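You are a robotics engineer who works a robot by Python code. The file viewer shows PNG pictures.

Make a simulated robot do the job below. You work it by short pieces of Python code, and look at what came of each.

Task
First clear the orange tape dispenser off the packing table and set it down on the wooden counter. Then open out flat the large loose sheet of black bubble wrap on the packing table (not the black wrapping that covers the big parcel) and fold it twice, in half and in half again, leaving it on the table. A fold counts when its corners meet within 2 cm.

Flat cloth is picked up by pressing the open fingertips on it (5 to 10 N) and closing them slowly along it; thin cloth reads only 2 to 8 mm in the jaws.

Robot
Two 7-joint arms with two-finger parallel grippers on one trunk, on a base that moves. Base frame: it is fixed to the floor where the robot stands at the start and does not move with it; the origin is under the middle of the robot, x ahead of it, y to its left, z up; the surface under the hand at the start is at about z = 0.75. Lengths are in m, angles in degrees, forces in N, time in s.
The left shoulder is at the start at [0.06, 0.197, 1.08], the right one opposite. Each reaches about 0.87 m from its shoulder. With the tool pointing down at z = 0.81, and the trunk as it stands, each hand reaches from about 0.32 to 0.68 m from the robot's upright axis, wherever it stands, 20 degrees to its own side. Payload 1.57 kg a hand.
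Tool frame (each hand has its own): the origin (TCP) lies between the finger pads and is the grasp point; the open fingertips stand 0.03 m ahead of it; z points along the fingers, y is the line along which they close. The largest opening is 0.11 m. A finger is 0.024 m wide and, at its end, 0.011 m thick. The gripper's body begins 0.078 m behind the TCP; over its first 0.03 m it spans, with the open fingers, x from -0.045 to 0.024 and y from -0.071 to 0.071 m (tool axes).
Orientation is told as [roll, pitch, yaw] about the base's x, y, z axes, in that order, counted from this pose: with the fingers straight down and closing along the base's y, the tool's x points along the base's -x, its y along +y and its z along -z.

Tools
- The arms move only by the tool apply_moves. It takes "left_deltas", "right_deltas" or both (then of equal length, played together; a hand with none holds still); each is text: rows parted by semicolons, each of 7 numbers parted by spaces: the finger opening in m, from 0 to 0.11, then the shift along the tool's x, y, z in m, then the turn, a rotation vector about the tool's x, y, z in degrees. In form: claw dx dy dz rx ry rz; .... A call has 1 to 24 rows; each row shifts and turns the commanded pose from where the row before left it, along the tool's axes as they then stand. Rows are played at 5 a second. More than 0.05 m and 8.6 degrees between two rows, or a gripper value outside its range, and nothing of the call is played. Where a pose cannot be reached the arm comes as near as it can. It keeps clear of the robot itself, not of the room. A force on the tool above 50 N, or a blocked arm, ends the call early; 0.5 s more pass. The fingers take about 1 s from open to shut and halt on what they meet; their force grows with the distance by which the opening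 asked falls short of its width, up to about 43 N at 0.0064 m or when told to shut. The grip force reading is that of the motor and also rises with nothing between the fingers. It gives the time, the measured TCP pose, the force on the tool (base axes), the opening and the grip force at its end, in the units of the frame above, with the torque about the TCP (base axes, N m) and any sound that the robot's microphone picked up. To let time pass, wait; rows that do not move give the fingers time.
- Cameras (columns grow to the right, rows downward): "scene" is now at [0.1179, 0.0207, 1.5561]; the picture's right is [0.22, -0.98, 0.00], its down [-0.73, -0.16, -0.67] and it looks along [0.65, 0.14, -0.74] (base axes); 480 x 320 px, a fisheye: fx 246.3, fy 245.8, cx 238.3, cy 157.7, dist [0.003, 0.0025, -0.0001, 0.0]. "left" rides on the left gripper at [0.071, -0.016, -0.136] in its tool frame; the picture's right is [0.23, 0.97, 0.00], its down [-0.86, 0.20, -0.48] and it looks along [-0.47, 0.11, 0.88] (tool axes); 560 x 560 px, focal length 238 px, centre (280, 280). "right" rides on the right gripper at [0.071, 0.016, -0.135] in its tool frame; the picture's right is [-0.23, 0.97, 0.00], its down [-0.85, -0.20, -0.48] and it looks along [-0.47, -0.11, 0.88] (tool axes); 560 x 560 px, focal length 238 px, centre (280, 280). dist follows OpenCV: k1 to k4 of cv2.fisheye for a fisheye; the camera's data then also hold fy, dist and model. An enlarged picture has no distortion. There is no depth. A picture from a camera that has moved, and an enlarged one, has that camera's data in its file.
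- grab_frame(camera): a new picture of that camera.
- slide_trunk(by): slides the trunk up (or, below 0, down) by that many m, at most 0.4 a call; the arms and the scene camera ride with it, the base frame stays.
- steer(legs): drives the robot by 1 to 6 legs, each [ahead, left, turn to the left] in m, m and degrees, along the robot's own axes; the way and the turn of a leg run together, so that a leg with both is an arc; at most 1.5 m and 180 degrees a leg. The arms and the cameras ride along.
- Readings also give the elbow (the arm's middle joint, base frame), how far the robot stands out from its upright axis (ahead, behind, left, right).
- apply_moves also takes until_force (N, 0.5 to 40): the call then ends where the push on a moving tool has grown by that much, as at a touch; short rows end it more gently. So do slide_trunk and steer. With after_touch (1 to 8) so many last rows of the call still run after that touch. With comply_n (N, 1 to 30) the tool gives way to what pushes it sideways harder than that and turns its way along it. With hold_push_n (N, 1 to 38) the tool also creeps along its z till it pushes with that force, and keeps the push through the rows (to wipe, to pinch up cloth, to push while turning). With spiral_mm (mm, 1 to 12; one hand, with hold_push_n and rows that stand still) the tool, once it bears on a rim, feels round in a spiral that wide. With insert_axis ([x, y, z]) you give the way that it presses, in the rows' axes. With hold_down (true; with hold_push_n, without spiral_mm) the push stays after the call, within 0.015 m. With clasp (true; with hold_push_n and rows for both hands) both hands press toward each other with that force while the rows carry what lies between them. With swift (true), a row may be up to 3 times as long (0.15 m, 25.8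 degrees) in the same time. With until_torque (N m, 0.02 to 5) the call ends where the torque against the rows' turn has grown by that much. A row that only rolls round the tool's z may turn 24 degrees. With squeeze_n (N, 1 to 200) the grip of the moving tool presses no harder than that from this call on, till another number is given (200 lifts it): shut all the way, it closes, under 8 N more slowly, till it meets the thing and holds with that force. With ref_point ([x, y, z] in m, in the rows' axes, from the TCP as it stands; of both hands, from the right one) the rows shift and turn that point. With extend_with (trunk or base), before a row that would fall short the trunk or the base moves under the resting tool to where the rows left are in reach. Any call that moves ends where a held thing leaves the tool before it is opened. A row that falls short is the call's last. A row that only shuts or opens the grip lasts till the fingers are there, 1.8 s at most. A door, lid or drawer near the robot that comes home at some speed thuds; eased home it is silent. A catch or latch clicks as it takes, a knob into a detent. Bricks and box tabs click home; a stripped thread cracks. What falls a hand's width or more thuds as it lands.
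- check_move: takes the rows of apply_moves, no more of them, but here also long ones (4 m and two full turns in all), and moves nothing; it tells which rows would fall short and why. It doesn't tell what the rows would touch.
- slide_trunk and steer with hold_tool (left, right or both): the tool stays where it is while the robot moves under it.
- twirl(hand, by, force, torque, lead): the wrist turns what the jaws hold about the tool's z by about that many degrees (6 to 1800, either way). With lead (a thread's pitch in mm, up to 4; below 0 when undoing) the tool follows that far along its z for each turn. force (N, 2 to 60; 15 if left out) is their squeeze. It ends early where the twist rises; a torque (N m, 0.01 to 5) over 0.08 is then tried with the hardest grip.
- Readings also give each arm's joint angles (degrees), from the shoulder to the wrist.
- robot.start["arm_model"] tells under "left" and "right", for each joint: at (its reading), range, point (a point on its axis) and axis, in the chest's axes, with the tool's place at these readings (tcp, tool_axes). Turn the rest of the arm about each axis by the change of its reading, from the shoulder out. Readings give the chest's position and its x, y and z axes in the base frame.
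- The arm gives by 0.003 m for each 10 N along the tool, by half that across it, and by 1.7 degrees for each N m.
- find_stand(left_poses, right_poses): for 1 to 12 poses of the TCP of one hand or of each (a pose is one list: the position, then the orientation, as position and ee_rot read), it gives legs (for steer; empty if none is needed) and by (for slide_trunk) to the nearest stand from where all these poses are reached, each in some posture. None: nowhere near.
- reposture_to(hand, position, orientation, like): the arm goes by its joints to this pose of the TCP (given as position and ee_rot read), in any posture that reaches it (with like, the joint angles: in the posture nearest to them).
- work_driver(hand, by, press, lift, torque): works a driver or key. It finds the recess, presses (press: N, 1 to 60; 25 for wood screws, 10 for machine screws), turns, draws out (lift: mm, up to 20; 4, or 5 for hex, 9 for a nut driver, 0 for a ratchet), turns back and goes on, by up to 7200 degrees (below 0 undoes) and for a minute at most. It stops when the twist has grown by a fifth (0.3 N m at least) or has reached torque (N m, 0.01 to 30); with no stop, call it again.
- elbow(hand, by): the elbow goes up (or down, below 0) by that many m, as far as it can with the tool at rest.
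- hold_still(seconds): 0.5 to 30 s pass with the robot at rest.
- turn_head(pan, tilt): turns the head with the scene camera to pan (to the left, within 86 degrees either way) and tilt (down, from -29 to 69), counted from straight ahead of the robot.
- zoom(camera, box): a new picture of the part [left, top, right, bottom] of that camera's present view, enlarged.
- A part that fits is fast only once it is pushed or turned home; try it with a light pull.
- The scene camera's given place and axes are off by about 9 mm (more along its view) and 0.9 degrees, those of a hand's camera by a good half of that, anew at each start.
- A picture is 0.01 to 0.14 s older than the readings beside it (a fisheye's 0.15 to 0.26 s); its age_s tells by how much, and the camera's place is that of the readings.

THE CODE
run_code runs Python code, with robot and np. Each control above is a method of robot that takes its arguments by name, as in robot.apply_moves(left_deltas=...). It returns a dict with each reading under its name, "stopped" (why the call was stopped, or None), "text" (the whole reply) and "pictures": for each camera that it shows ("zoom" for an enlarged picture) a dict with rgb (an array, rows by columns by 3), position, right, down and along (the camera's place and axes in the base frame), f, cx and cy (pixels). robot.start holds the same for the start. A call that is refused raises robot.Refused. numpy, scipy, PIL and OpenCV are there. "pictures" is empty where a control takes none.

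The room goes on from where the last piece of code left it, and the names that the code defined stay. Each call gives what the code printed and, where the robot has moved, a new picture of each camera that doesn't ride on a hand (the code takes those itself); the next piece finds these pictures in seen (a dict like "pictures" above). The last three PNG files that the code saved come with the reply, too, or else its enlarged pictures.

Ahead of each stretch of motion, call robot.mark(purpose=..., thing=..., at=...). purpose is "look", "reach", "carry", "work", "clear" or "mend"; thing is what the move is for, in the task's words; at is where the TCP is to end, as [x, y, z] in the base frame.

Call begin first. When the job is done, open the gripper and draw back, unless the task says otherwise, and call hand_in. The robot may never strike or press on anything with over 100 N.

Request:
begin()

```text
The code runs in /workdir/runs/start0.
time: 0.0
left_position: [0.4243, 0.4043, 1.0369]
left_ee_rot: [0.0, 0.0, 0.1]
left_contact_force: [0.4, -0.1, -0.1]
left_moment: [-0.03, 0.02, 0.01]
left_opening: 0.1101
left_finger_force: 0.1
left_joint angles: [26.7, 15.7, -3.6, 97.2, 1.1, 67.1, -30.5]
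left_elbow: [0.164, 0.2525, 1.3706]
right_position: [0.3809, -0.0119, 1.083]
right_ee_rot: [-0.2, 0.2, 0.0]
right_contact_force: [0.1, -0.4, -0.2]
right_moment: [0.01, -0.01, 0.0]
right_opening: 0.11
right_finger_force: 0.0
right_joint angles: [-24.9, 4.9, 5.3, 102.7, -0.5, 72.4, 30.2]
right_elbow: [0.1155, -0.1644, 1.3857]
trunk travel left (down, up): [-0.575, 0.415]
robot x, y, heading: [0.0006, 0.0015, 0.1]
stands out: [0.474, 0.29, 0.476, 0.285]
chest position: [0.0012, 0.002, 1.0788]
chest axes: [[1.0, 0.0, -0.0017], [0.0, 1.0, -0.0012], [0.0017, 0.0012, 1.0]]
head pan, tilt: [12.4, 48.0]
at 0 s; pictures: scene
```

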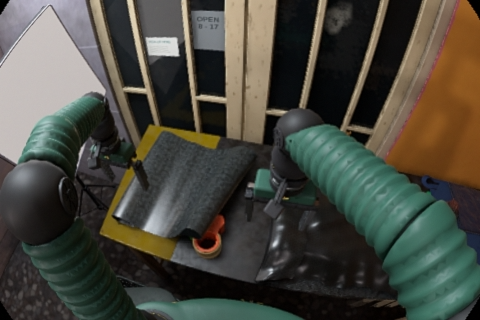

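```python
from PIL import Image
import cv2, json
def save(p,name,scale=1):
    im=Image.fromarray(p['rgb'])
    if scale!=1: im=im.resize((int(im.width*scale),int(im.height*scale)),Image.LANCZOS)
    im.save(name)
print({k:v for k,v in robot.start.items() if k not in ('pictures','text')})
sc=robot.start['pictures']['scene']
print({k:v for k,v in sc.items() if k!='rgb'})
z=robot.zoom(camera='scene',box=[80,100,300,280])
print({k:v for k,v in z['pictures']['zoom'].items() if k!='rgb'}, z['pictures']['zoom']['rgb'].shape)
save(z['pictures']['zoom'],'z.png')
l=robot.grab_frame(camera='left');r=robot.grab_frame(camera='right')
save(l['pictures']['left'],'l.png');save(r['pictures']['right'],'r.png')
```

```text
{'stopped': None, 'time': 0.0, 'left_position': [0.4243, 0.4043, 1.0369], 'left_ee_rot': [0.0, 0.0, 0.1], 'left_contact_force': [0.4, -0.1, -0.1], 'left_moment': [-0.03, 0.02, 0.01], 'left_opening': 0.1101, 'left_finger_force': 0.1, 'left_joint angles': [26.7, 15.7, -3.6, 97.2, 1.1, 67.1, -30.5], 'left_elbow': [0.164, 0.2525, 1.3706], 'right_position': [0.3809, -0.0119, 1.083], 'right_ee_rot': [-0.2, 0.2, 0.0], 'right_contact_force': [0.1, -0.4, -0.2], 'right_moment': [0.01, -0.01, 0.0], 'right_opening': 0.11, 'right_finger_force': 0.0, 'right_joint angles': [-24.9, 4.9, 5.3, 102.7, -0.5, 72.4, 30.2], 'right_elbow': [0.1155, -0.1644, 1.3857], 'trunk travel left (down, up)': [-0.575, 0.415], 'robot x, y, heading': [0.0006, 0.0015, 0.1], 'stands out': [0.474, 0.29, 0.476, 0.285], 'chest position': [0.0012, 0.002, 1.0788], 'chest axes': [[1.0, 0.0, -0.0017], [0.0, 1.0, -0.0012], [0.0017, 0.0012, 1.0]], 'head pan, tilt': [12.4, 48.0], 'arm_model': {'left': {'at': [26.71, 15.65, -3.56, 97.2, 1.06, 67.12, -30.55], 'range': [[-129.0, 129.0], [-18.0, 155.0], [-147.0, 147.0], [2.0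, 147.0], [-164.0, 164.0], [-115.0, 115.0], [-172.0, 172.0]], 'point': [[0.0584, 0.196, -0.0987], [0.0582, 0.1959, 0.0013], [0.0805, 0.2071, 0.0911], [0.1621, 0.2505, 0.2911], [0.2528, 0.3033, 0.2856], [0.42, 0.402, 0.2044], [0.4202, 0.4021, 0.1344]], 'axis': [[-0.0017, -0.0012, 1.0], [-0.4494, 0.8933, 0.0003], [-0.2394, -0.1201, -0.9635], [-0.502, 0.8647, 0.0169], [-0.7945, -0.4688, 0.3859], [-0.5082, 0.8612, -0.0001], [-0.0028, -0.0016, 1.0]], 'slides': [False, False, False, False, False, False, False], 'tcp': [0.4207, 0.4024, -0.0386], 'tool_axes': [[-1.0, 0.0, -0.0028], [0.0, 1.0, 0.0016], [0.0028, 0.0016, -1.0]]}, 'right': {'at': [-24.85, 4.89, 5.25, 102.65, -0.49, 72.44, 30.23], 'range': [[-129.0, 129.0], [-18.0, 155.0], [-147.0, 147.0], [2.0, 147.0], [-164.0, 164.0], [-115.0, 115.0], [-172.0, 172.0]], 'point': [[0.0584, -0.1984, -0.0992], [0.0582, -0.1985, 0.0008], [0.0653, -0.1952, 0.0937], [0.1123, -0.17, 0.3074], [0.2033, -0.1173, 0.3117], [0.3767, -0.0162, 0.2487], [0.3769, -0.0161, 0.1787]], 'axis': [[0.0017, 0.0012, -1.0], [-0.4203, 0.9074, 0.0004], [0.0757, 0.0347, 0.9965], [-0.5013, 0.8652, 0.008], [0.8244, 0.4804, -0.2992], [-0.5035, 0.864, -0.0001], [0.0024, 0.0013, -1.0]], 'slides': [False, False, False, False, False, False, False], 'tcp': [0.3773, -0.0159, 0.0057], 'tool_axes': [[-1.0, -0.0001, -0.0024], [-0.0001, 1.0, 0.0013], [0.0024, 0.0013, -1.0]]}}}
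{'position': array([0.1179, 0.0207, 1.5561]), 'right': array([ 2.151e-01, -9.766e-01,  8.000e-04]), 'down': array([-0.7265, -0.1605, -0.6681]), 'along': array([ 0.6526,  0.1431, -0.7441]), 'f': 246.3, 'cx': 238.3, 'cy': 157.7, 'fy': 245.8, 'dist': array([ 0.003 ,  0.0025, -0.0001,  0.    ]), 'model': 'fisheye', 'age_s': 0.191}
{'position': array([0.1179, 0.0207, 1.5561]), 'right': array([ 2.151e-01, -9.766e-01,  8.000e-04]), 'down': array([-0.7265, -0.1605, -0.6681]), 'along': array([ 0.6526,  0.1431, -0.7441]), 'f': 432.0, 'cx': 359.0, 'cy': 161.0, 'age_s': 0.191} (480, 480, 3)
at 0 s; pictures: z.png, l.png, r.png
```

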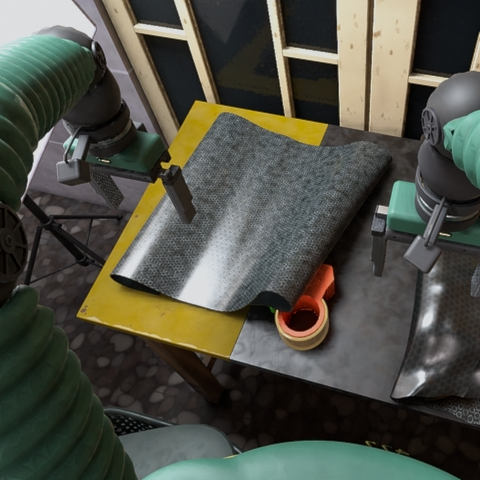

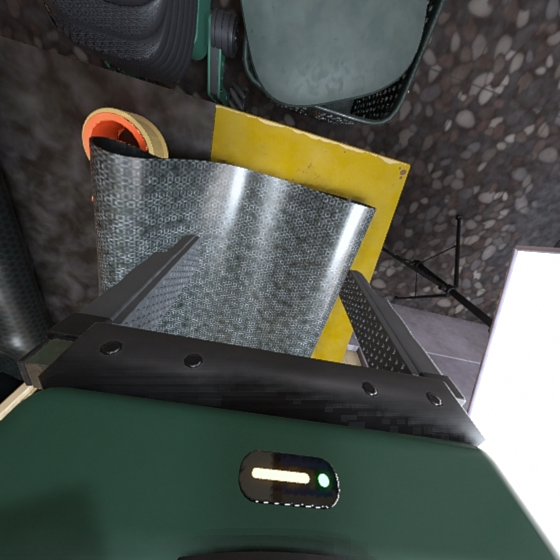

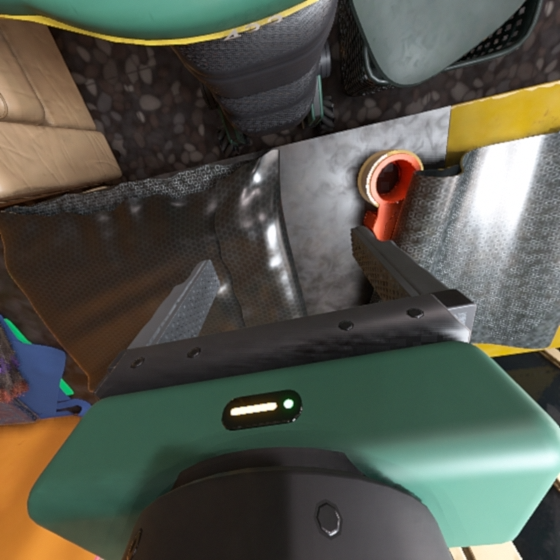

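```python
z=robot.zoom(camera='scene',box=[175,200,245,270]);save(z['pictures']['zoom'],'z1.png',1.5); zD=z['pictures']['zoom']
z=robot.zoom(camera='right',box=[330,120,490,280]);save(z['pictures']['zoom'],'z2.png',1.5); zDr=z['pictures']['zoom']
z=robot.zoom(camera='scene',box=[95,115,275,265]);save(z['pictures']['zoom'],'z3.png',2); zS=z['pictures']['zoom']
L0=l['pictures']['left'];R0=r['pictures']['right']
```

```text
at 0 s; pictures: z1.png, z2.png, z3.png
```

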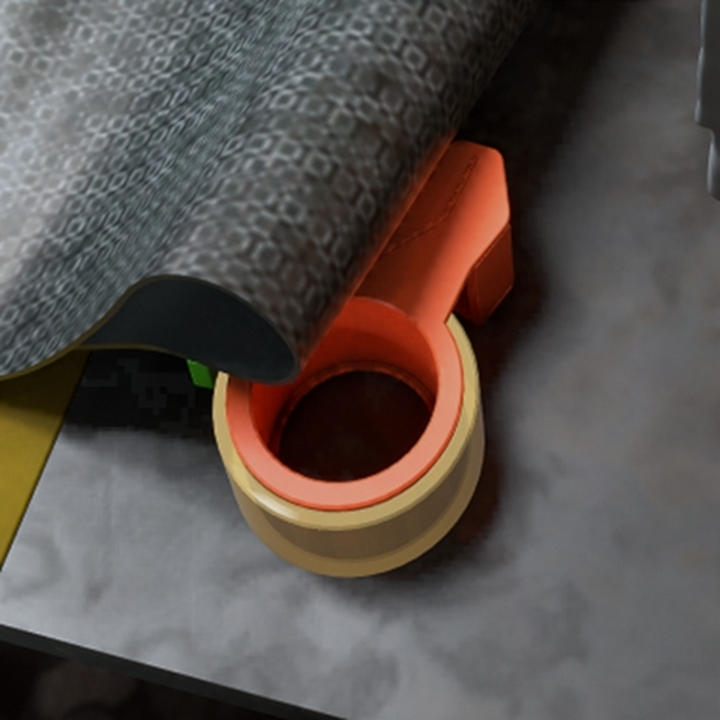

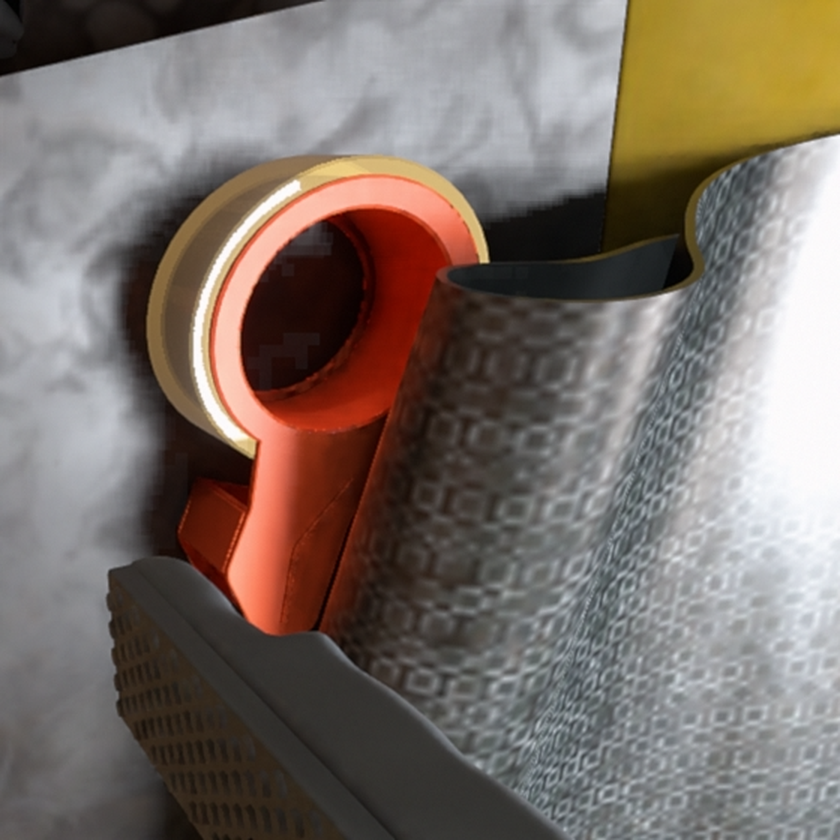

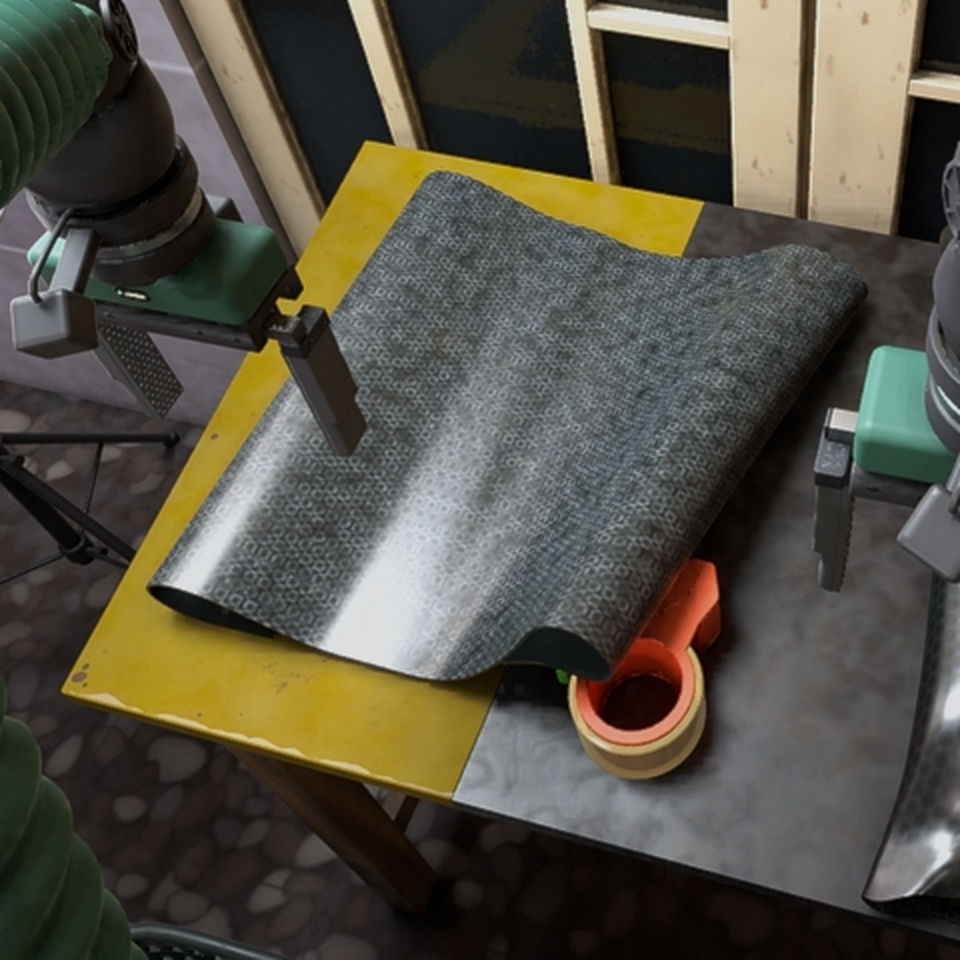

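```python
robot.mark(purpose='look',thing='wooden counter',at=[0.381,-0.012,1.083])
r=robot.turn_head(pan=-75,tilt=35)
print(r['text'])
```

```text
time: 2.0
left_position: [0.4246, 0.4042, 1.0371]
left_ee_rot: [-0.1, 0.1, 0.1]
left_contact_force: [0.3, -0.4, 0.7]
left_moment: [-0.01, 0.05, -0.01]
left_opening: 0.1101
left_finger_force: 0.0
left_joint angles: [26.7, 15.8, -3.5, 97.0, 1.1, 67.3, -30.5]
left_elbow: [0.1655, 0.2512, 1.3704]
right_position: [0.3812, -0.012, 1.0826]
right_ee_rot: [-0.2, 0.2, 0.0]
right_contact_force: [0.2, -0.3, 0.0]
right_moment: [0.01, 0.01, 0.0]
right_opening: 0.11
right_finger_force: 0.1
right_joint angles: [-24.8, 5.0, 5.2, 102.6, -0.5, 72.5, 30.2]
right_elbow: [0.1155, -0.1644, 1.3857]
trunk travel left (down, up): [-0.575, 0.415]
robot x, y, heading: [0.0006, 0.0015, 0.1]
stands out: [0.475, 0.29, 0.476, 0.285]
chest position: [0.0012, 0.0019, 1.0788]
chest axes: [[1.0, 0.0, -0.0016], [0.0, 1.0, -0.0011], [0.0016, 0.0011, 1.0]]
head pan, tilt: [-75.1, 34.9]
at 2 s; pictures: scene
```

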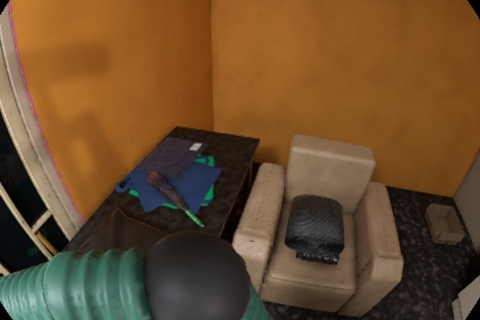

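```python
SR=seen['scene']
save(SR,'sr.png',2)
r=robot.turn_head(pan=85,tilt=30)
```

```text
at 5 s; pictures: scene, sr.png
```

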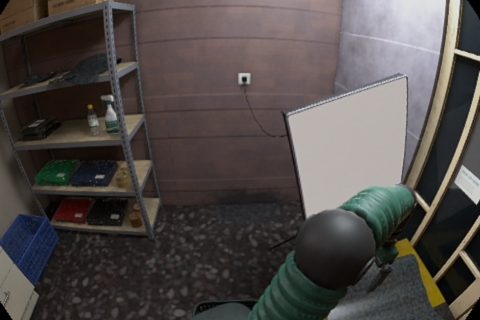

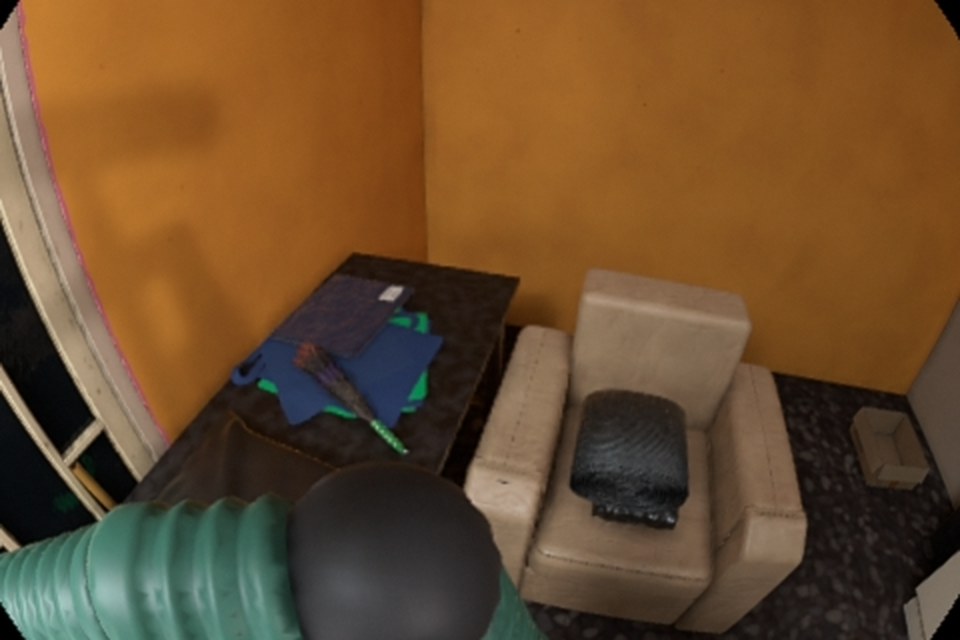

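```python
SL=seen['scene']
save(SL,'sl.png',2)
print({k:v for k,v in SL.items() if k!='rgb'})
z=robot.zoom(camera='scene',box=[0,180,140,320]);save(z['pictures']['zoom'],'z1.png',1.5)
print({k:v for k,v in z['pictures']['zoom'].items() if k!='rgb'})
```

```text
{'position': array([0.0412, 0.1031, 1.586 ]), 'right': array([ 0.9963, -0.0856, -0.0015]), 'down': array([-0.0443, -0.4999, -0.865 ]), 'along': array([ 0.0732,  0.8619, -0.5018]), 'f': 246.3, 'cx': 238.3, 'cy': 157.7, 'fy': 245.8, 'dist': array([ 0.003 ,  0.0025, -0.0001,  0.    ]), 'model': 'fisheye', 'age_s': 0.18}
{'position': array([0.0412, 0.1031, 1.586 ]), 'right': array([ 0.9963, -0.0856, -0.0015]), 'down': array([-0.0443, -0.4999, -0.865 ]), 'along': array([ 0.0732,  0.8619, -0.5018]), 'f': 234.4, 'cx': 502.3, 'cy': -22.7, 'age_s': 0.18}
at 5 s; pictures: sl.png, z1.png
```

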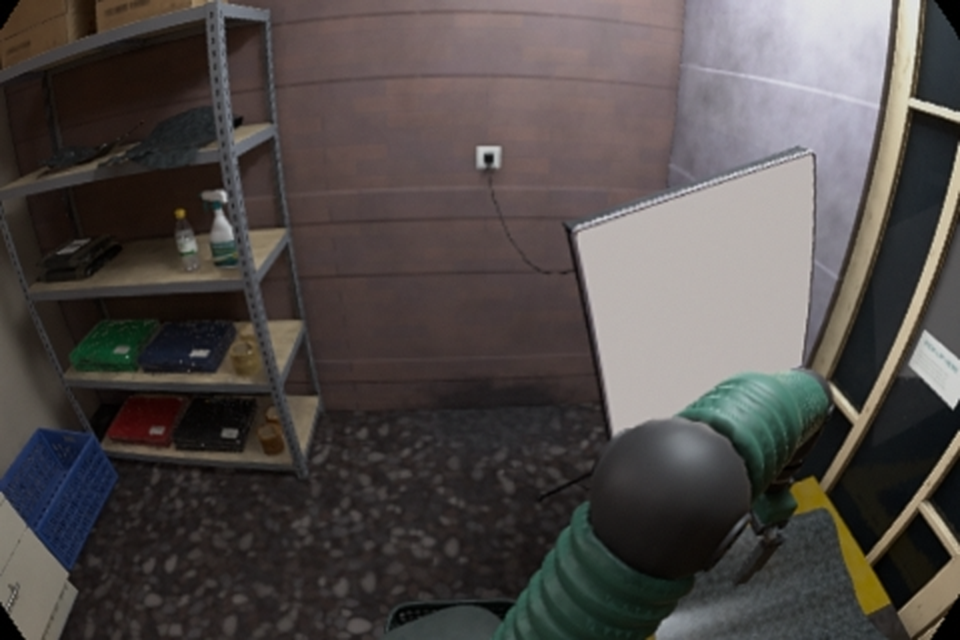

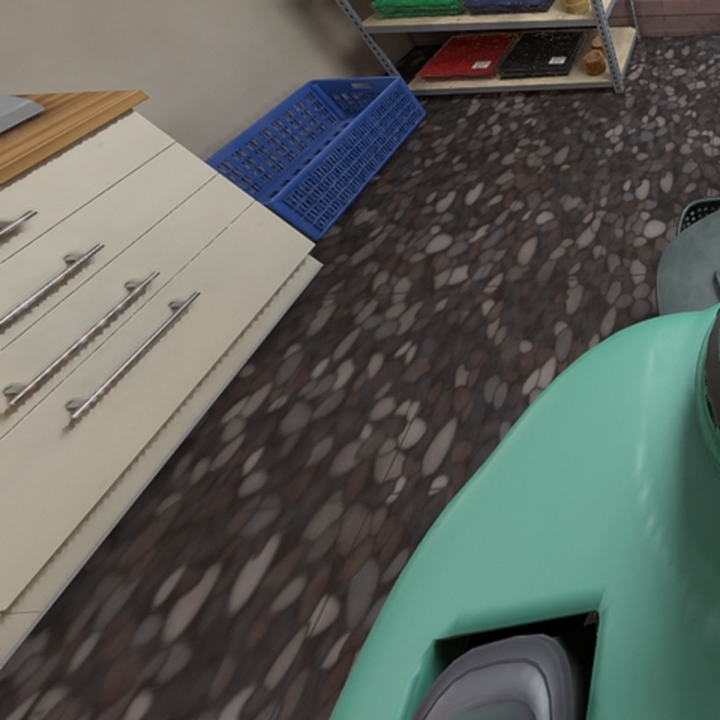

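```python
from scipy.spatial.transform import Rotation as Rot
zC=z['pictures']['zoom']
def ray(p,u,v):
    x=(u-p['cx'])/p['f']; y=(v-p['cy'])/p.get('fy',p['f'])
    if p.get('model')=='fisheye':
        td=np.hypot(x,y); th=td; k=p['dist']
        for i in range(10):
            th=td/(1+k[0]*th**2+k[1]*th**4+k[2]*th**6+k[3]*th**8)
        s=np.sin(th)/max(td,1e-9); d=np.array([x*s,y*s,np.cos(th)])
    else: d=np.array([x,y,1.])
    d=d[0]*np.array(p['right'])+d[1]*np.array(p['down'])+d[2]*np.array(p['along'])
    return np.array(p['position']),d/np.linalg.norm(d)
def onz(p,u,v,z):
    o,d=ray(p,u,v); return o+d*(z-o[2])/d[2]
def proj(p,X):
    d=np.array(X)-np.array(p['position']); x,y,zz=d@np.array(p['right']),d@np.array(p['down']),d@np.array(p['along'])
    if p.get('model')=='fisheye':
        r=np.hypot(x,y); th=np.arctan2(r,zz); k=p['dist']; td=th*(1+k[0]*th**2+k[1]*th**4+k[2]*th**6)
        return np.array([p['cx']+p['f']*td*x/r,p['cy']+p['fy']*td*y/r])
    return np.array([p['cx']+p['f']*x/zz,p['cy']+p['f']*y/zz])
def tri(*obs):
    A=np.zeros((3,3));b=np.zeros(3);R=[]
    for p,u,v in obs:
        o,d=ray(p,u,v);M=np.eye(3)-np.outer(d,d);A+=M;b+=M@o;R.append((o,M))
    X=np.linalg.solve(A,b)
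    return X.round(4),[round(float(np.linalg.norm(M@(X-o))),4) for o,M in R]
np.set_printoptions(precision=4,suppress=True)
print('cab foot',onz(zC,322/1.5,264/1.5,0),onz(zC,0,668/1.5,0))
for h in (.75,.8,.85,.9): print(h,onz(zC,146/1.5,95/1.5,h),onz(zC,0,168/1.5,h))
print(zS['rgb'].shape,zD['rgb'].shape,zDr['rgb'].shape)
# table corner
print('corner',tri((zS,62/2,692/2),(L0,410,165)))
print('yellow/grey near',tri((zS,452/2,801/2),(L0,217,105),(R0,451,106)))
for nm,(u,v) in dict(nl=(62,692),fl=(366,141),ny=(452,801),fy=(703,201),nr=(960,936),fr=(940,240),parcel_n=(864,900),parcel_f=(935,580)).items():
    print(nm,onz(zS,u/2,v/2,0.75))
print('ring top centre',tri((zD,345/1.5,395/1.5),(zDr,345/1.5,315/1.5)))
print('sheet loop tip',tri((zD,298/1.5,372/1.5),(zDr,440/1.5,273/1.5),(L0,91,139)))
print('left loop tip',tri((zS,148/2,587/2),(L0,375,208)))
print('stool', onz(L0,330,50,0.45),onz(R0,440,40,0.45))
```

```text
cab foot [-1.4853  0.8017  0.    ] [-1.491   0.1367  0.    ]
0.75 [-1.6625  0.9489  0.75  ] [-1.7113  0.7396  0.75  ]
0.8 [-1.5606  0.8984  0.8   ] [-1.6065  0.7015  0.8   ]
0.85 [-1.4587  0.8478  0.85  ] [-1.5017  0.6635  0.85  ]
0.9 [-1.3568  0.7972  0.9   ] [-1.3969  0.6254  0.9   ]
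(480, 480, 3) (480, 480, 3) (560, 560, 3)
corner (array([0.3229, 0.5947, 0.7649]), [0.0073, 0.0073])
yellow/grey near (array([0.3141, 0.2902, 0.7504]), [0.0081, 0.0047, 0.0061])
nl [0.3233 0.6131 0.75  ]
fl [0.9517 0.683  0.75  ]
ny [0.3137 0.2988 0.75  ]
fy [0.9387 0.2877 0.75  ]
nr [ 0.3069 -0.0555  0.75  ]
fr [0.9349 0.0343 0.75  ]
parcel_n [0.3142 0.0085 0.75  ]
parcel_f [ 0.5534 -0.0084  0.75  ]
ring top centre (array([0.4011, 0.1873, 0.7848]), [0.0053, 0.0053])
sheet loop tip (array([0.3827, 0.1831, 0.8611]), [0.0084, 0.0084, 0.0078])
left loop tip (array([0.3878, 0.539 , 0.8292]), [0.006, 0.006])
stool [0.1335 0.4535 0.45  ] [0.172  0.4252 0.45  ]
at 5 s; pictures: none, as the robot has not moved
```

```python
z=robot.zoom(camera='scene',box=[130,220,330,320]);save(z['pictures']['zoom'],'z1.png',1.5); zSt=z['pictures']['zoom']
print({k:v for k,v in z['pictures']['zoom'].items() if k!='rgb'})
z=robot.zoom(camera='scene',box=[320,220,460,320]);save(z['pictures']['zoom'],'z2.png',1.5); zS2=z['pictures']['zoom']
robot.mark(purpose='look',thing='orange tape dispenser',at=[0.381,-0.012,1.083])
r=robot.turn_head(pan=25,tilt=58)
```

```text
{'position': array([0.0412, 0.1031, 1.586 ]), 'right': array([ 0.9963, -0.0856, -0.0015]), 'down': array([-0.0443, -0.4999, -0.865 ]), 'along': array([ 0.0732,  0.8619, -0.5018]), 'f': 468.8, 'cx': 262.7, 'cy': -18.3, 'age_s': 0.18}
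at 7 s; pictures: scene, z1.png, z2.png
```

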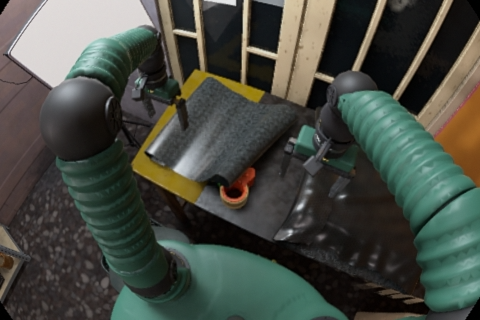

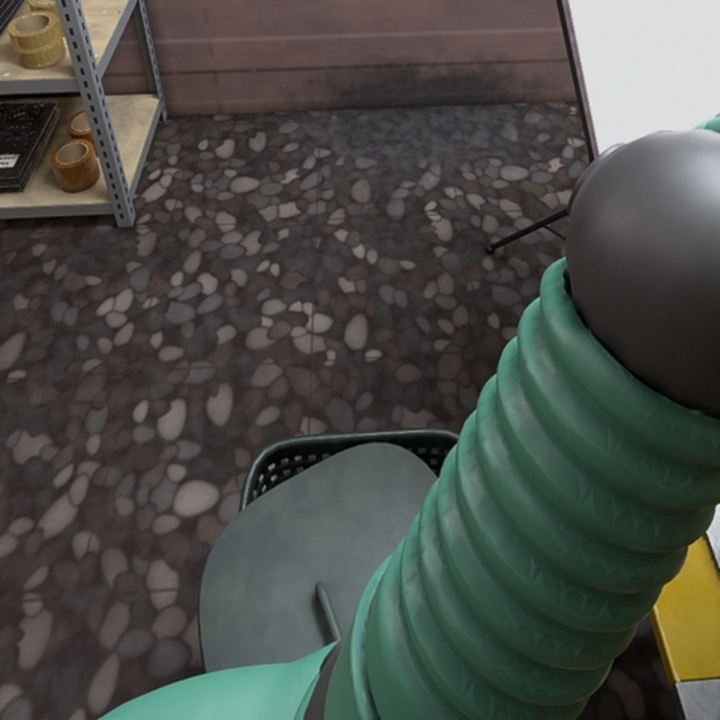

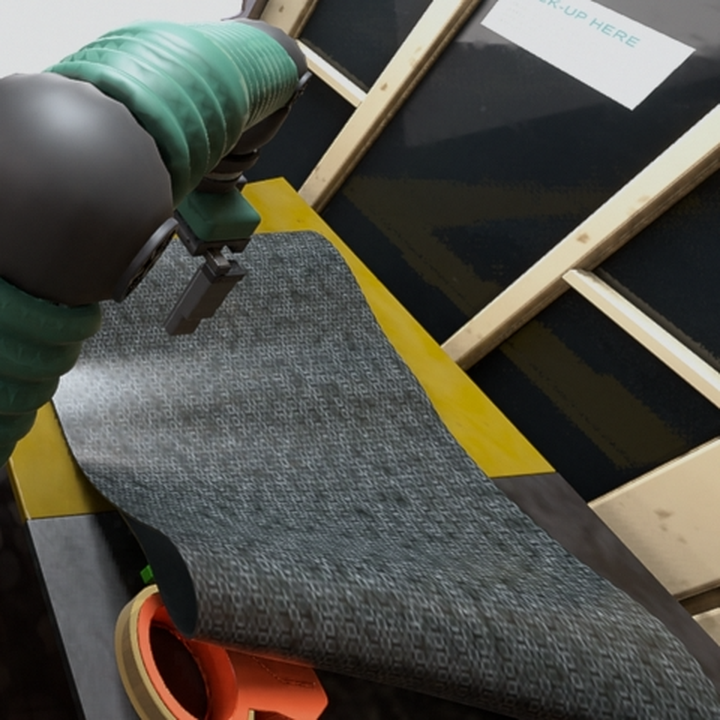

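```python
S1=seen['scene']
z=robot.zoom(camera='scene',box=[200,155,270,225]);zD1=z['pictures']['zoom'];save(zD1,'z1.png',2)
z=robot.zoom(camera='scene',box=[125,60,315,250]);zS1=z['pictures']['zoom'];save(zS1,'z2.png',2)
z=robot.zoom(camera='left',box=[65,90,235,260]);zDl=z['pictures']['zoom'];save(zDl,'z3.png',960/560)
print(zD1['rgb'].shape,zS1['rgb'].shape,zDl['rgb'].shape)
print(S1['position'])
```

```text
(480, 480, 3) (480, 480, 3) (560, 560, 3)
[0.1011 0.034  1.5419]
at 7 s; pictures: z1.png, z2.png, z3.png
```

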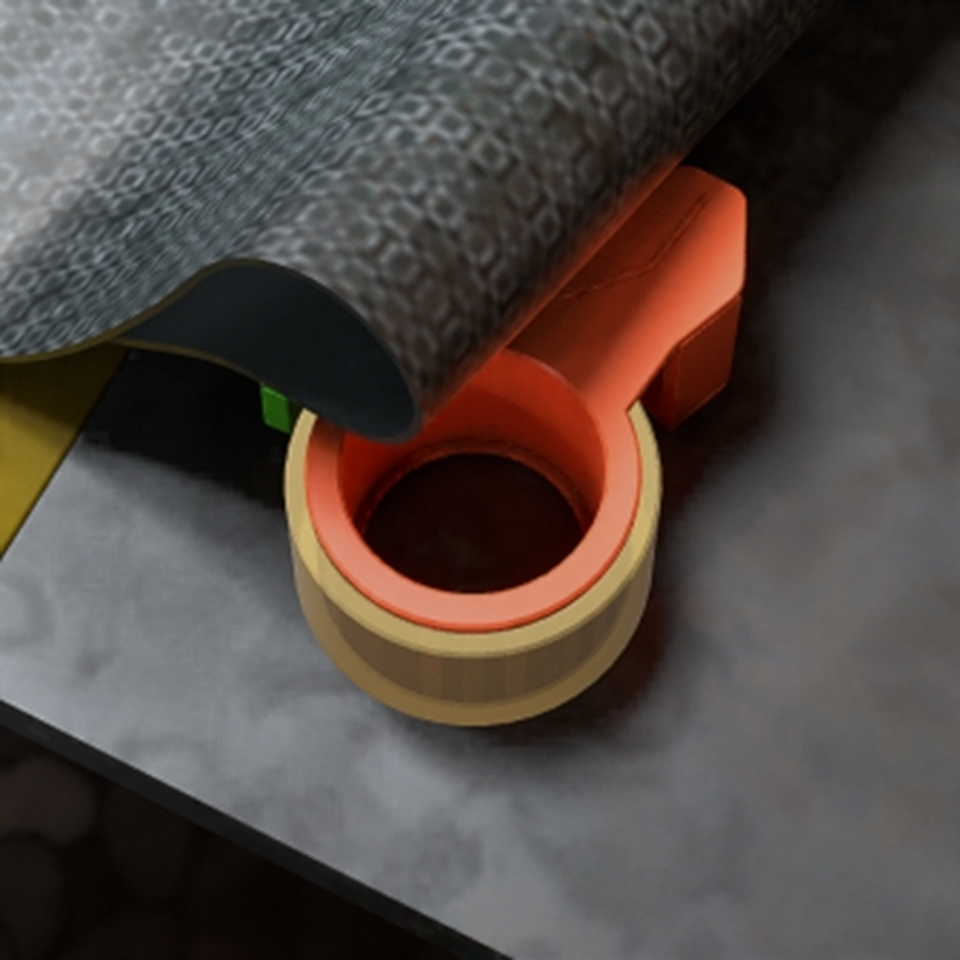

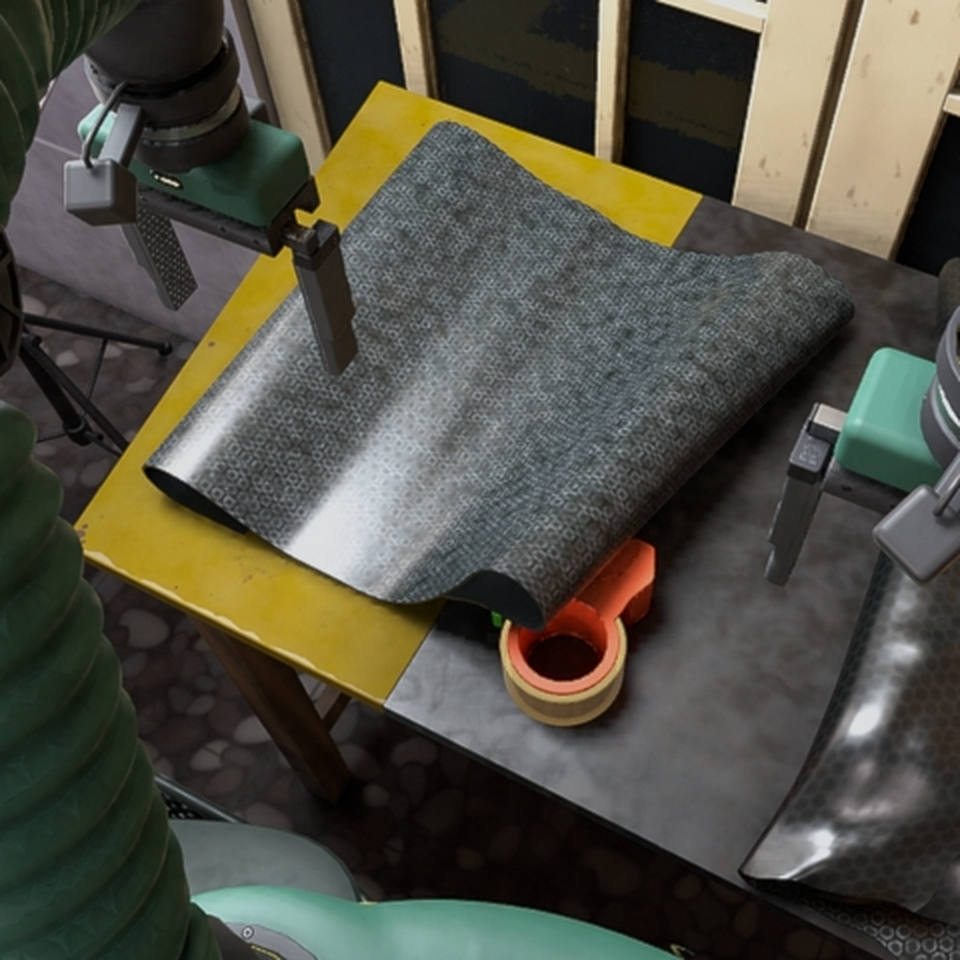

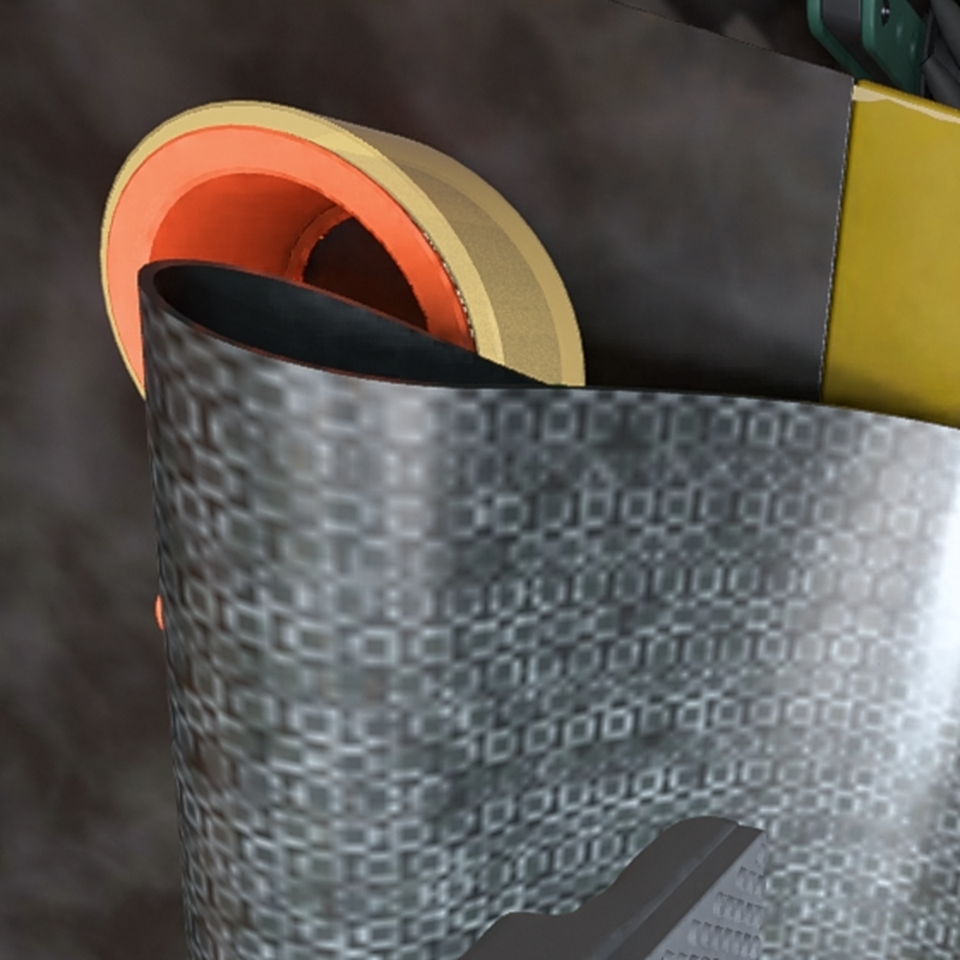

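```python
from PIL import ImageDraw
def Z(cam,box):
    return robot.zoom(camera=cam,box=[int(b) for b in box])['pictures']['zoom']
def Zat(cam,p,X,h):
    u,v=proj(p,X); H,W=p['rgb'].shape[:2]
    u=min(max(u,h),W-h); v=min(max(v,h),H-h)
    return Z(cam,[u-h,v-h,u+h,v+h])
R_HOME=np.diag([-1.,1,-1])
def Rof(e): return Rot.from_euler('xyz',e,degrees=True).as_matrix()@R_HOME
def Eof(R): return Rot.from_matrix(R@R_HOME.T).as_euler('xyz',degrees=True)
st=r
def pose(h,s=None):
    s=s or st
    return np.array(s[h+'_position']),Rof(s[h+'_ee_rot'])
def tipcorners(h,s=None):
    s=s or st
    p,R=pose(h,s);w=s[h+'_opening']/2
    return {(sx,sy,o):p+R@np.array([sx*0.012,sy*(w+o*0.011),0.03]) for sx in(-1,1) for sy in (-1,1) for o in (0,1)}
def draw(p,pts,size=None,col=(255,0,0)):
    im=Image.fromarray(p['rgb']); s=(size or im.width)/im.width
    im=im.resize((int(im.width*s),int(im.height*s)),Image.LANCZOS); d=ImageDraw.Draw(im)
    for X in pts:
        u,v=proj(p,X)*s; d.ellipse([u-2,v-2,u+2,v+2],fill=col)
    return im
def tile(ims,name,cols=2):
    w=max(i.width for i in ims);h=max(i.height for i in ims);n=len(ims);rows=(n+cols-1)//cols
    o=Image.new('RGB',(w*cols,h*rows))
    for k,i in enumerate(ims): o.paste(i,((k%cols)*w,(k//cols)*h))
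    o.save(name)
tl=tipcorners('left');tr=tipcorners('right')
L1=robot.grab_frame(camera='left')['pictures']['left'];R1=robot.grab_frame(camera='right')['pictures']['right']
zt=[Zat('scene',S1,tl[(1,-1,0)],20),Zat('scene',S1,tl[(1,1,0)],20),Zat('scene',S1,tr[(1,1,0)],20),Zat('scene',S1,tr[(1,-1,0)],20)]
allp=list(tl.values())+list(tr.values())
tile([draw(p,allp,480) for p in zt],'z1.png')
zh=[Zat('left',L1,tl[(1,-1,0)],45),Zat('left',L1,tl[(1,1,0)],45),Zat('right',R1,tr[(1,1,0)],45),Zat('right',R1,tr[(1,-1,0)],45)]
tile([draw(p,allp,480) for p in zh],'z2.png')
A=[0.3141,0.2902,0.75];B=[0.323,0.6,0.75]
zc=[Zat('scene',S1,A,20),Zat('scene',S1,B,20),Zat('left',L1,A,45),Zat('left',L1,B,45),Zat('right',R1,A,45),Zat('scene',S1,[.94,.29,.75],20)]
tile([draw(p,[A,B],480) for p in zc],'z3.png',3)
```

```text
at 7 s; pictures: z1.png, z2.png, z3.png
```

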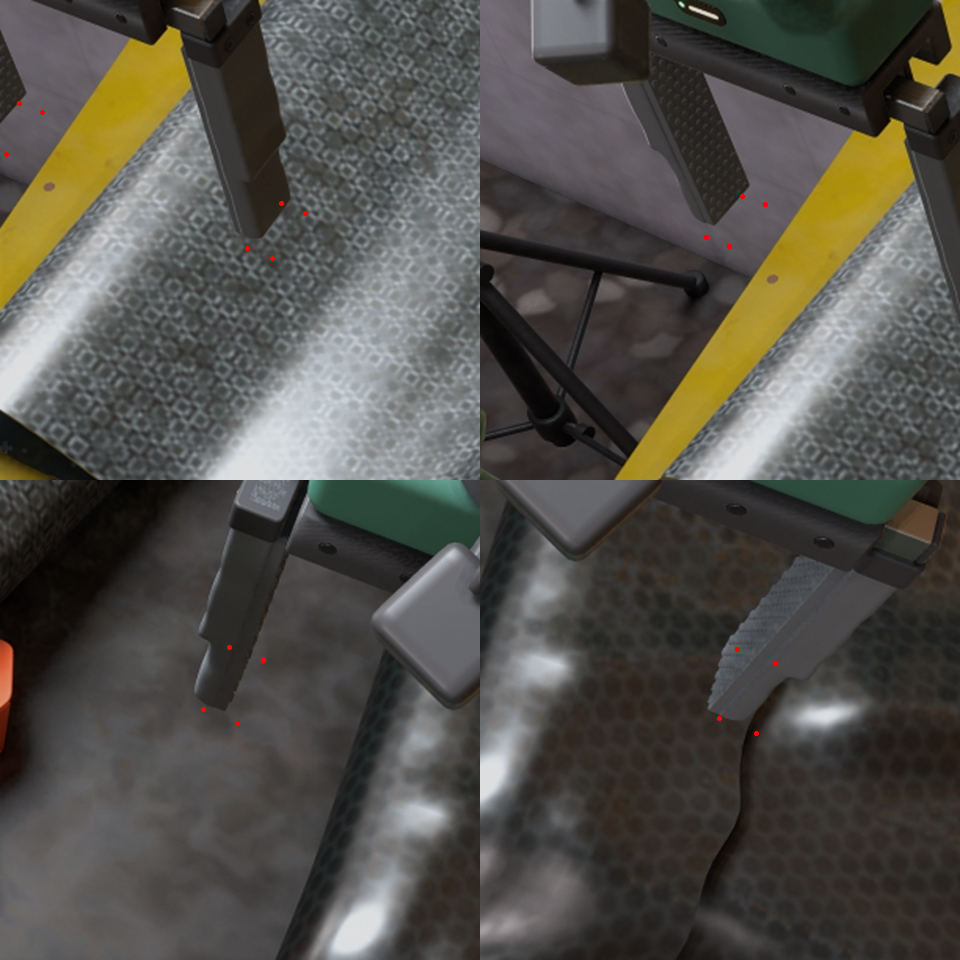

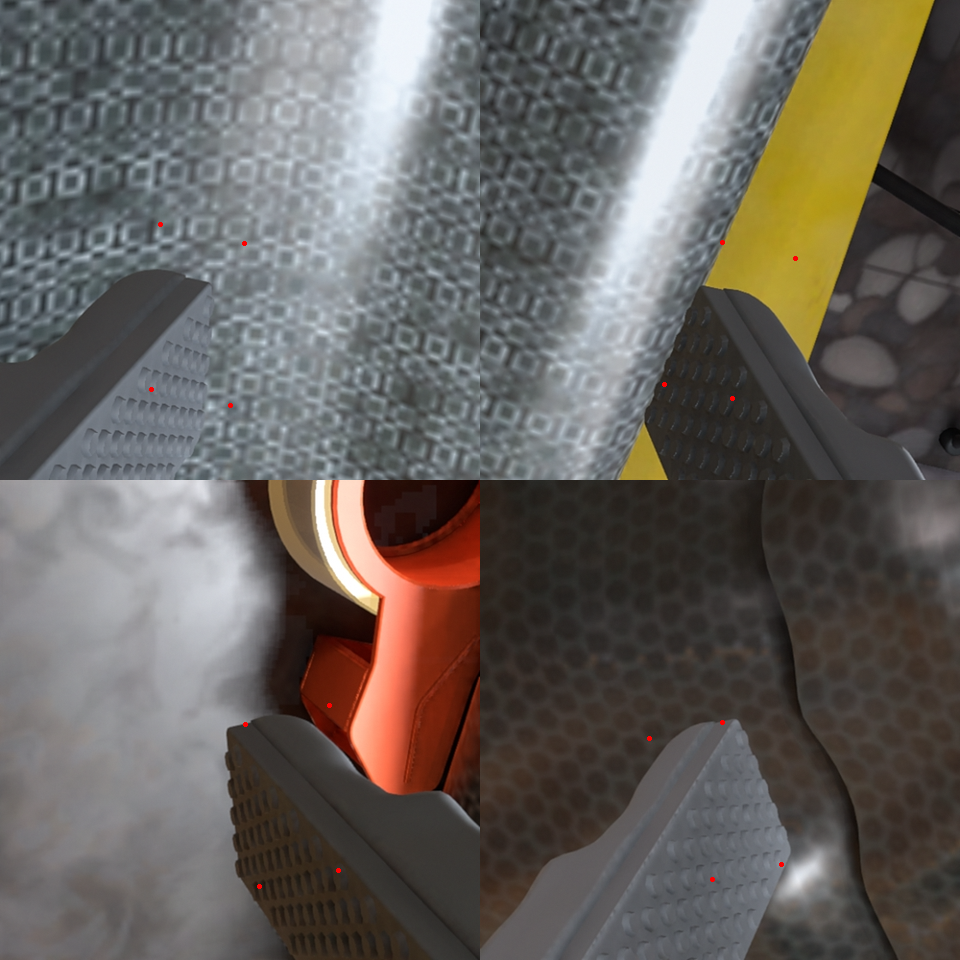

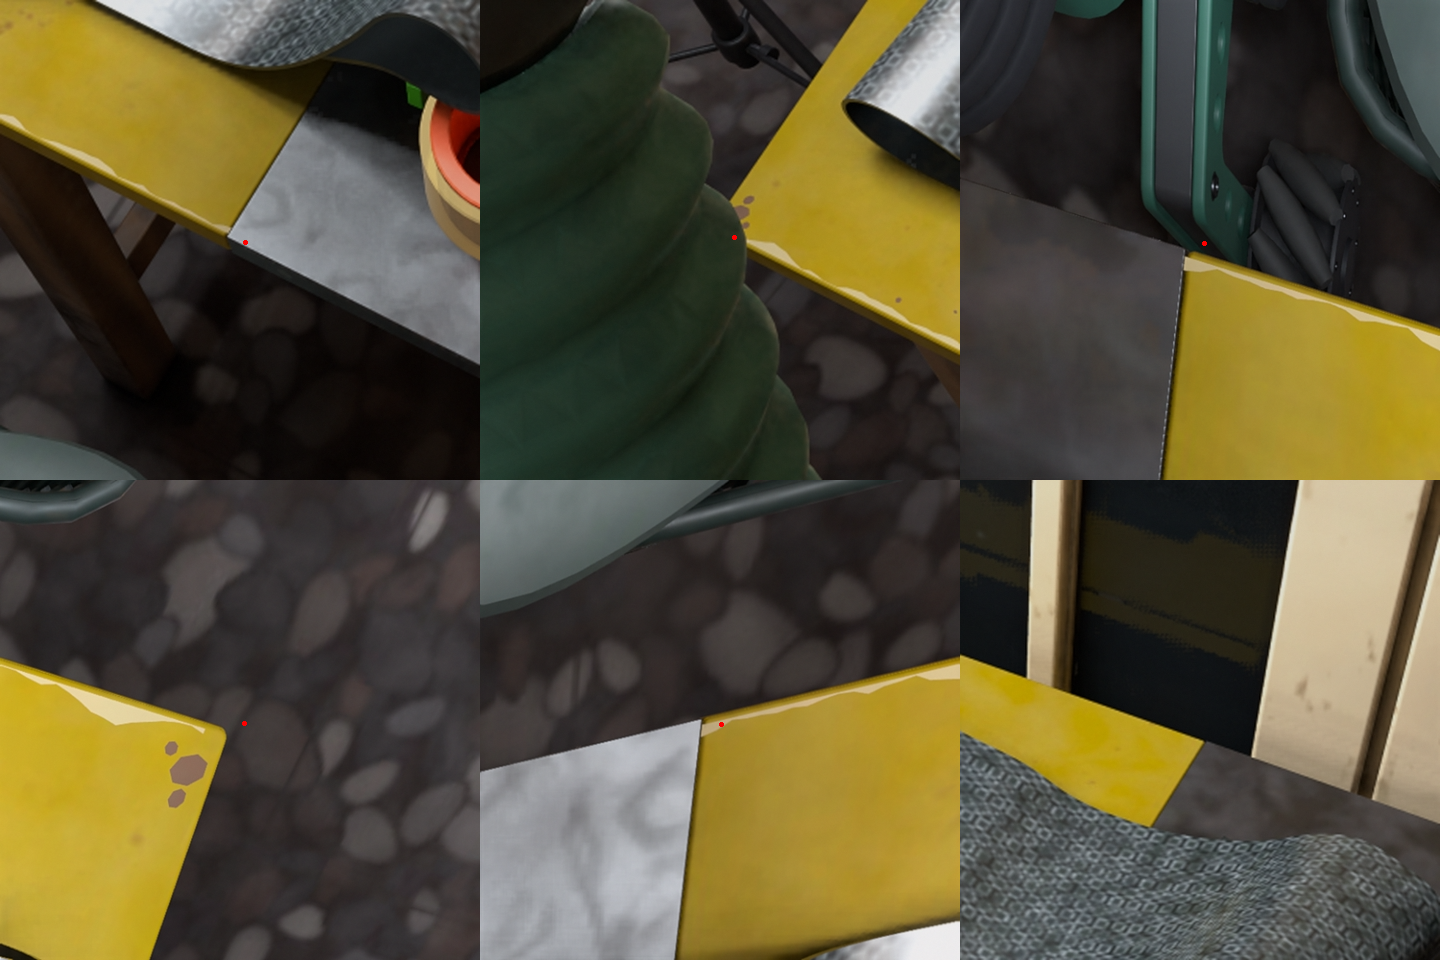

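```python
from scipy.optimize import least_squares
CAL={'scene':np.zeros(6),'left':np.zeros(6),'right':np.zeros(6)}
def cal(p,cam,c=None):
    c=CAL[cam] if c is None else c
    M=np.array([p['right'],p['down'],p['along']]).T
    M2=M@Rot.from_rotvec(c[3:]).as_matrix()
    q=dict(p);q['position']=np.array(p['position'])+M@c[:3];q['right'],q['down'],q['along']=M2.T
    return q
k=560/480
s0=dict(st)
fo=[('scene',zt[0],'left',1,-1,243,235),('scene',zt[1],'left',1,1,233,225),('scene',zt[1],'left',-1,1,269,186),('scene',zt[2],'right',1,1,225,230),('scene',zt[3],'right',1,-1,230,231),
('left',zh[0],'left',1,-1,210*k,282*k),('left',zh[1],'left',1,1,223*k,286*k),('left',zh[1],'left',-1,1,166*k,413*k),
('right',zh[2],'right',1,1,228*k,248*k),('right',zh[2],'right',-1,1,238*k,390*k),('right',zh[3],'right',1,-1,257*k,239*k),('right',zh[3],'right',-1,-1,310*k,370*k)]
TP={'A':[('scene',zc[0],228,235),('left',zc[2],225*k,250*k),('right',zc[4],222*k,239*k),('scene',zS,226,400.5),('scene',zS2,28/1.5,519/1.5)],
'B':[('left',zc[3],227*k,250*k),('scene',zS,31,346)],
'C':[('scene',zc[5],243,261),('scene',zS,351.5,100.5),('scene',zS2,555/1.5,472/1.5)],
'D':[('scene',zS,183,70.5),('scene',zS1,190.5,41),('scene',zS2,283/1.5,177/1.5)]}
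names=list(TP)
X0={'A':[.314,.29],'B':[.32,.6],'C':[.94,.29],'D':[.95,.68]}
def angres(p,u,v,X):
    o,d=ray(p,u,v);w=X-o;w/=np.linalg.norm(w);e=w-d
    return e
def res(x):
    C={'scene':x[:6],'left':x[6:12],'right':x[12:18]};hw,dy,dz,zt_=x[18:22];out=[]
    for cam,p,h,sx,sy,u,v in fo:
        P,R=pose(h,s0);X=P+R@np.array([sx*hw,sy*(0.055+dy),0.03+dz])
        out+=list(angres(cal(p,cam,C[cam]),u,v,X)/(0.0015 if cam=='scene' else 0.003))
    for i,n in enumerate(names):
        X=np.array([x[22+2*i],x[23+2*i],zt_])
        for cam,p,u,v in TP[n]: out+=list(angres(cal(p,cam,C[cam]),u,v,X)/0.0015)
    out+=list(x[:3]/0.006)+list(x[3:6]/0.009)+list(x[6:9]/0.003)+list(x[9:12]/0.005)+list(x[12:15]/0.003)+list(x[15:18]/0.005)
    out+=[(hw-.011)/.002,dy/.001,dz/.001,(zt_-.75)/.01]
    return np.array(out)
x0=np.r_[np.zeros(18),.011,0,0,.75,np.ravel([X0[n] for n in names])]
sol=least_squares(res,x0);x=sol.x
print(x[:18].reshape(3,6),x[18:22],x[22:].reshape(-1,2),sol.cost,np.abs(sol.fun).max())
CAL={'scene':x[:6],'left':x[6:12],'right':x[12:18]}
cs=lambda p:cal(p,'scene');cl=lambda p:cal(p,'left');cr=lambda p:cal(p,'right')
kk=560/960
print('ring centre',tri((cs(zD1),472/2,477/2),(cr(zDr),345/1.5,318/1.5),(cs(zD),345/1.5,398/1.5)))
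print('loop tip',tri((cs(zD1),420/2,418/2),(cr(zDr),440/1.5,273/1.5),(cl(zDl),141*kk,275*kk)))
print('notch',tri((cs(zD1),627/2,410/2),(cr(zDr),258/1.5,440/1.5)))
```

```text
[[-0.0041 -0.0021 -0.0001 -0.0102  0.012  -0.0057]
 [ 0.0026 -0.004   0.0004  0.0062  0.0053  0.0022]
 [ 0.0007  0.0017 -0.0088 -0.0009 -0.0021  0.0007]] [0.0113 0.0009 0.0004 0.7497] [[0.3097 0.2896]
 [0.3188 0.5989]
 [0.9255 0.2737]
 [0.9351 0.6613]] 17.544743097853992 2.918744824019721
ring centre (array([0.393 , 0.1783, 0.8044]), [0.0003, 0.0009, 0.0009])
loop tip (array([0.3802, 0.1829, 0.859 ]), [0.002, 0.0034, 0.0039])
notch (array([0.425 , 0.1507, 0.8059]), [0.0002, 0.0002])
at 7 s; pictures: none, as the robot has not moved
```

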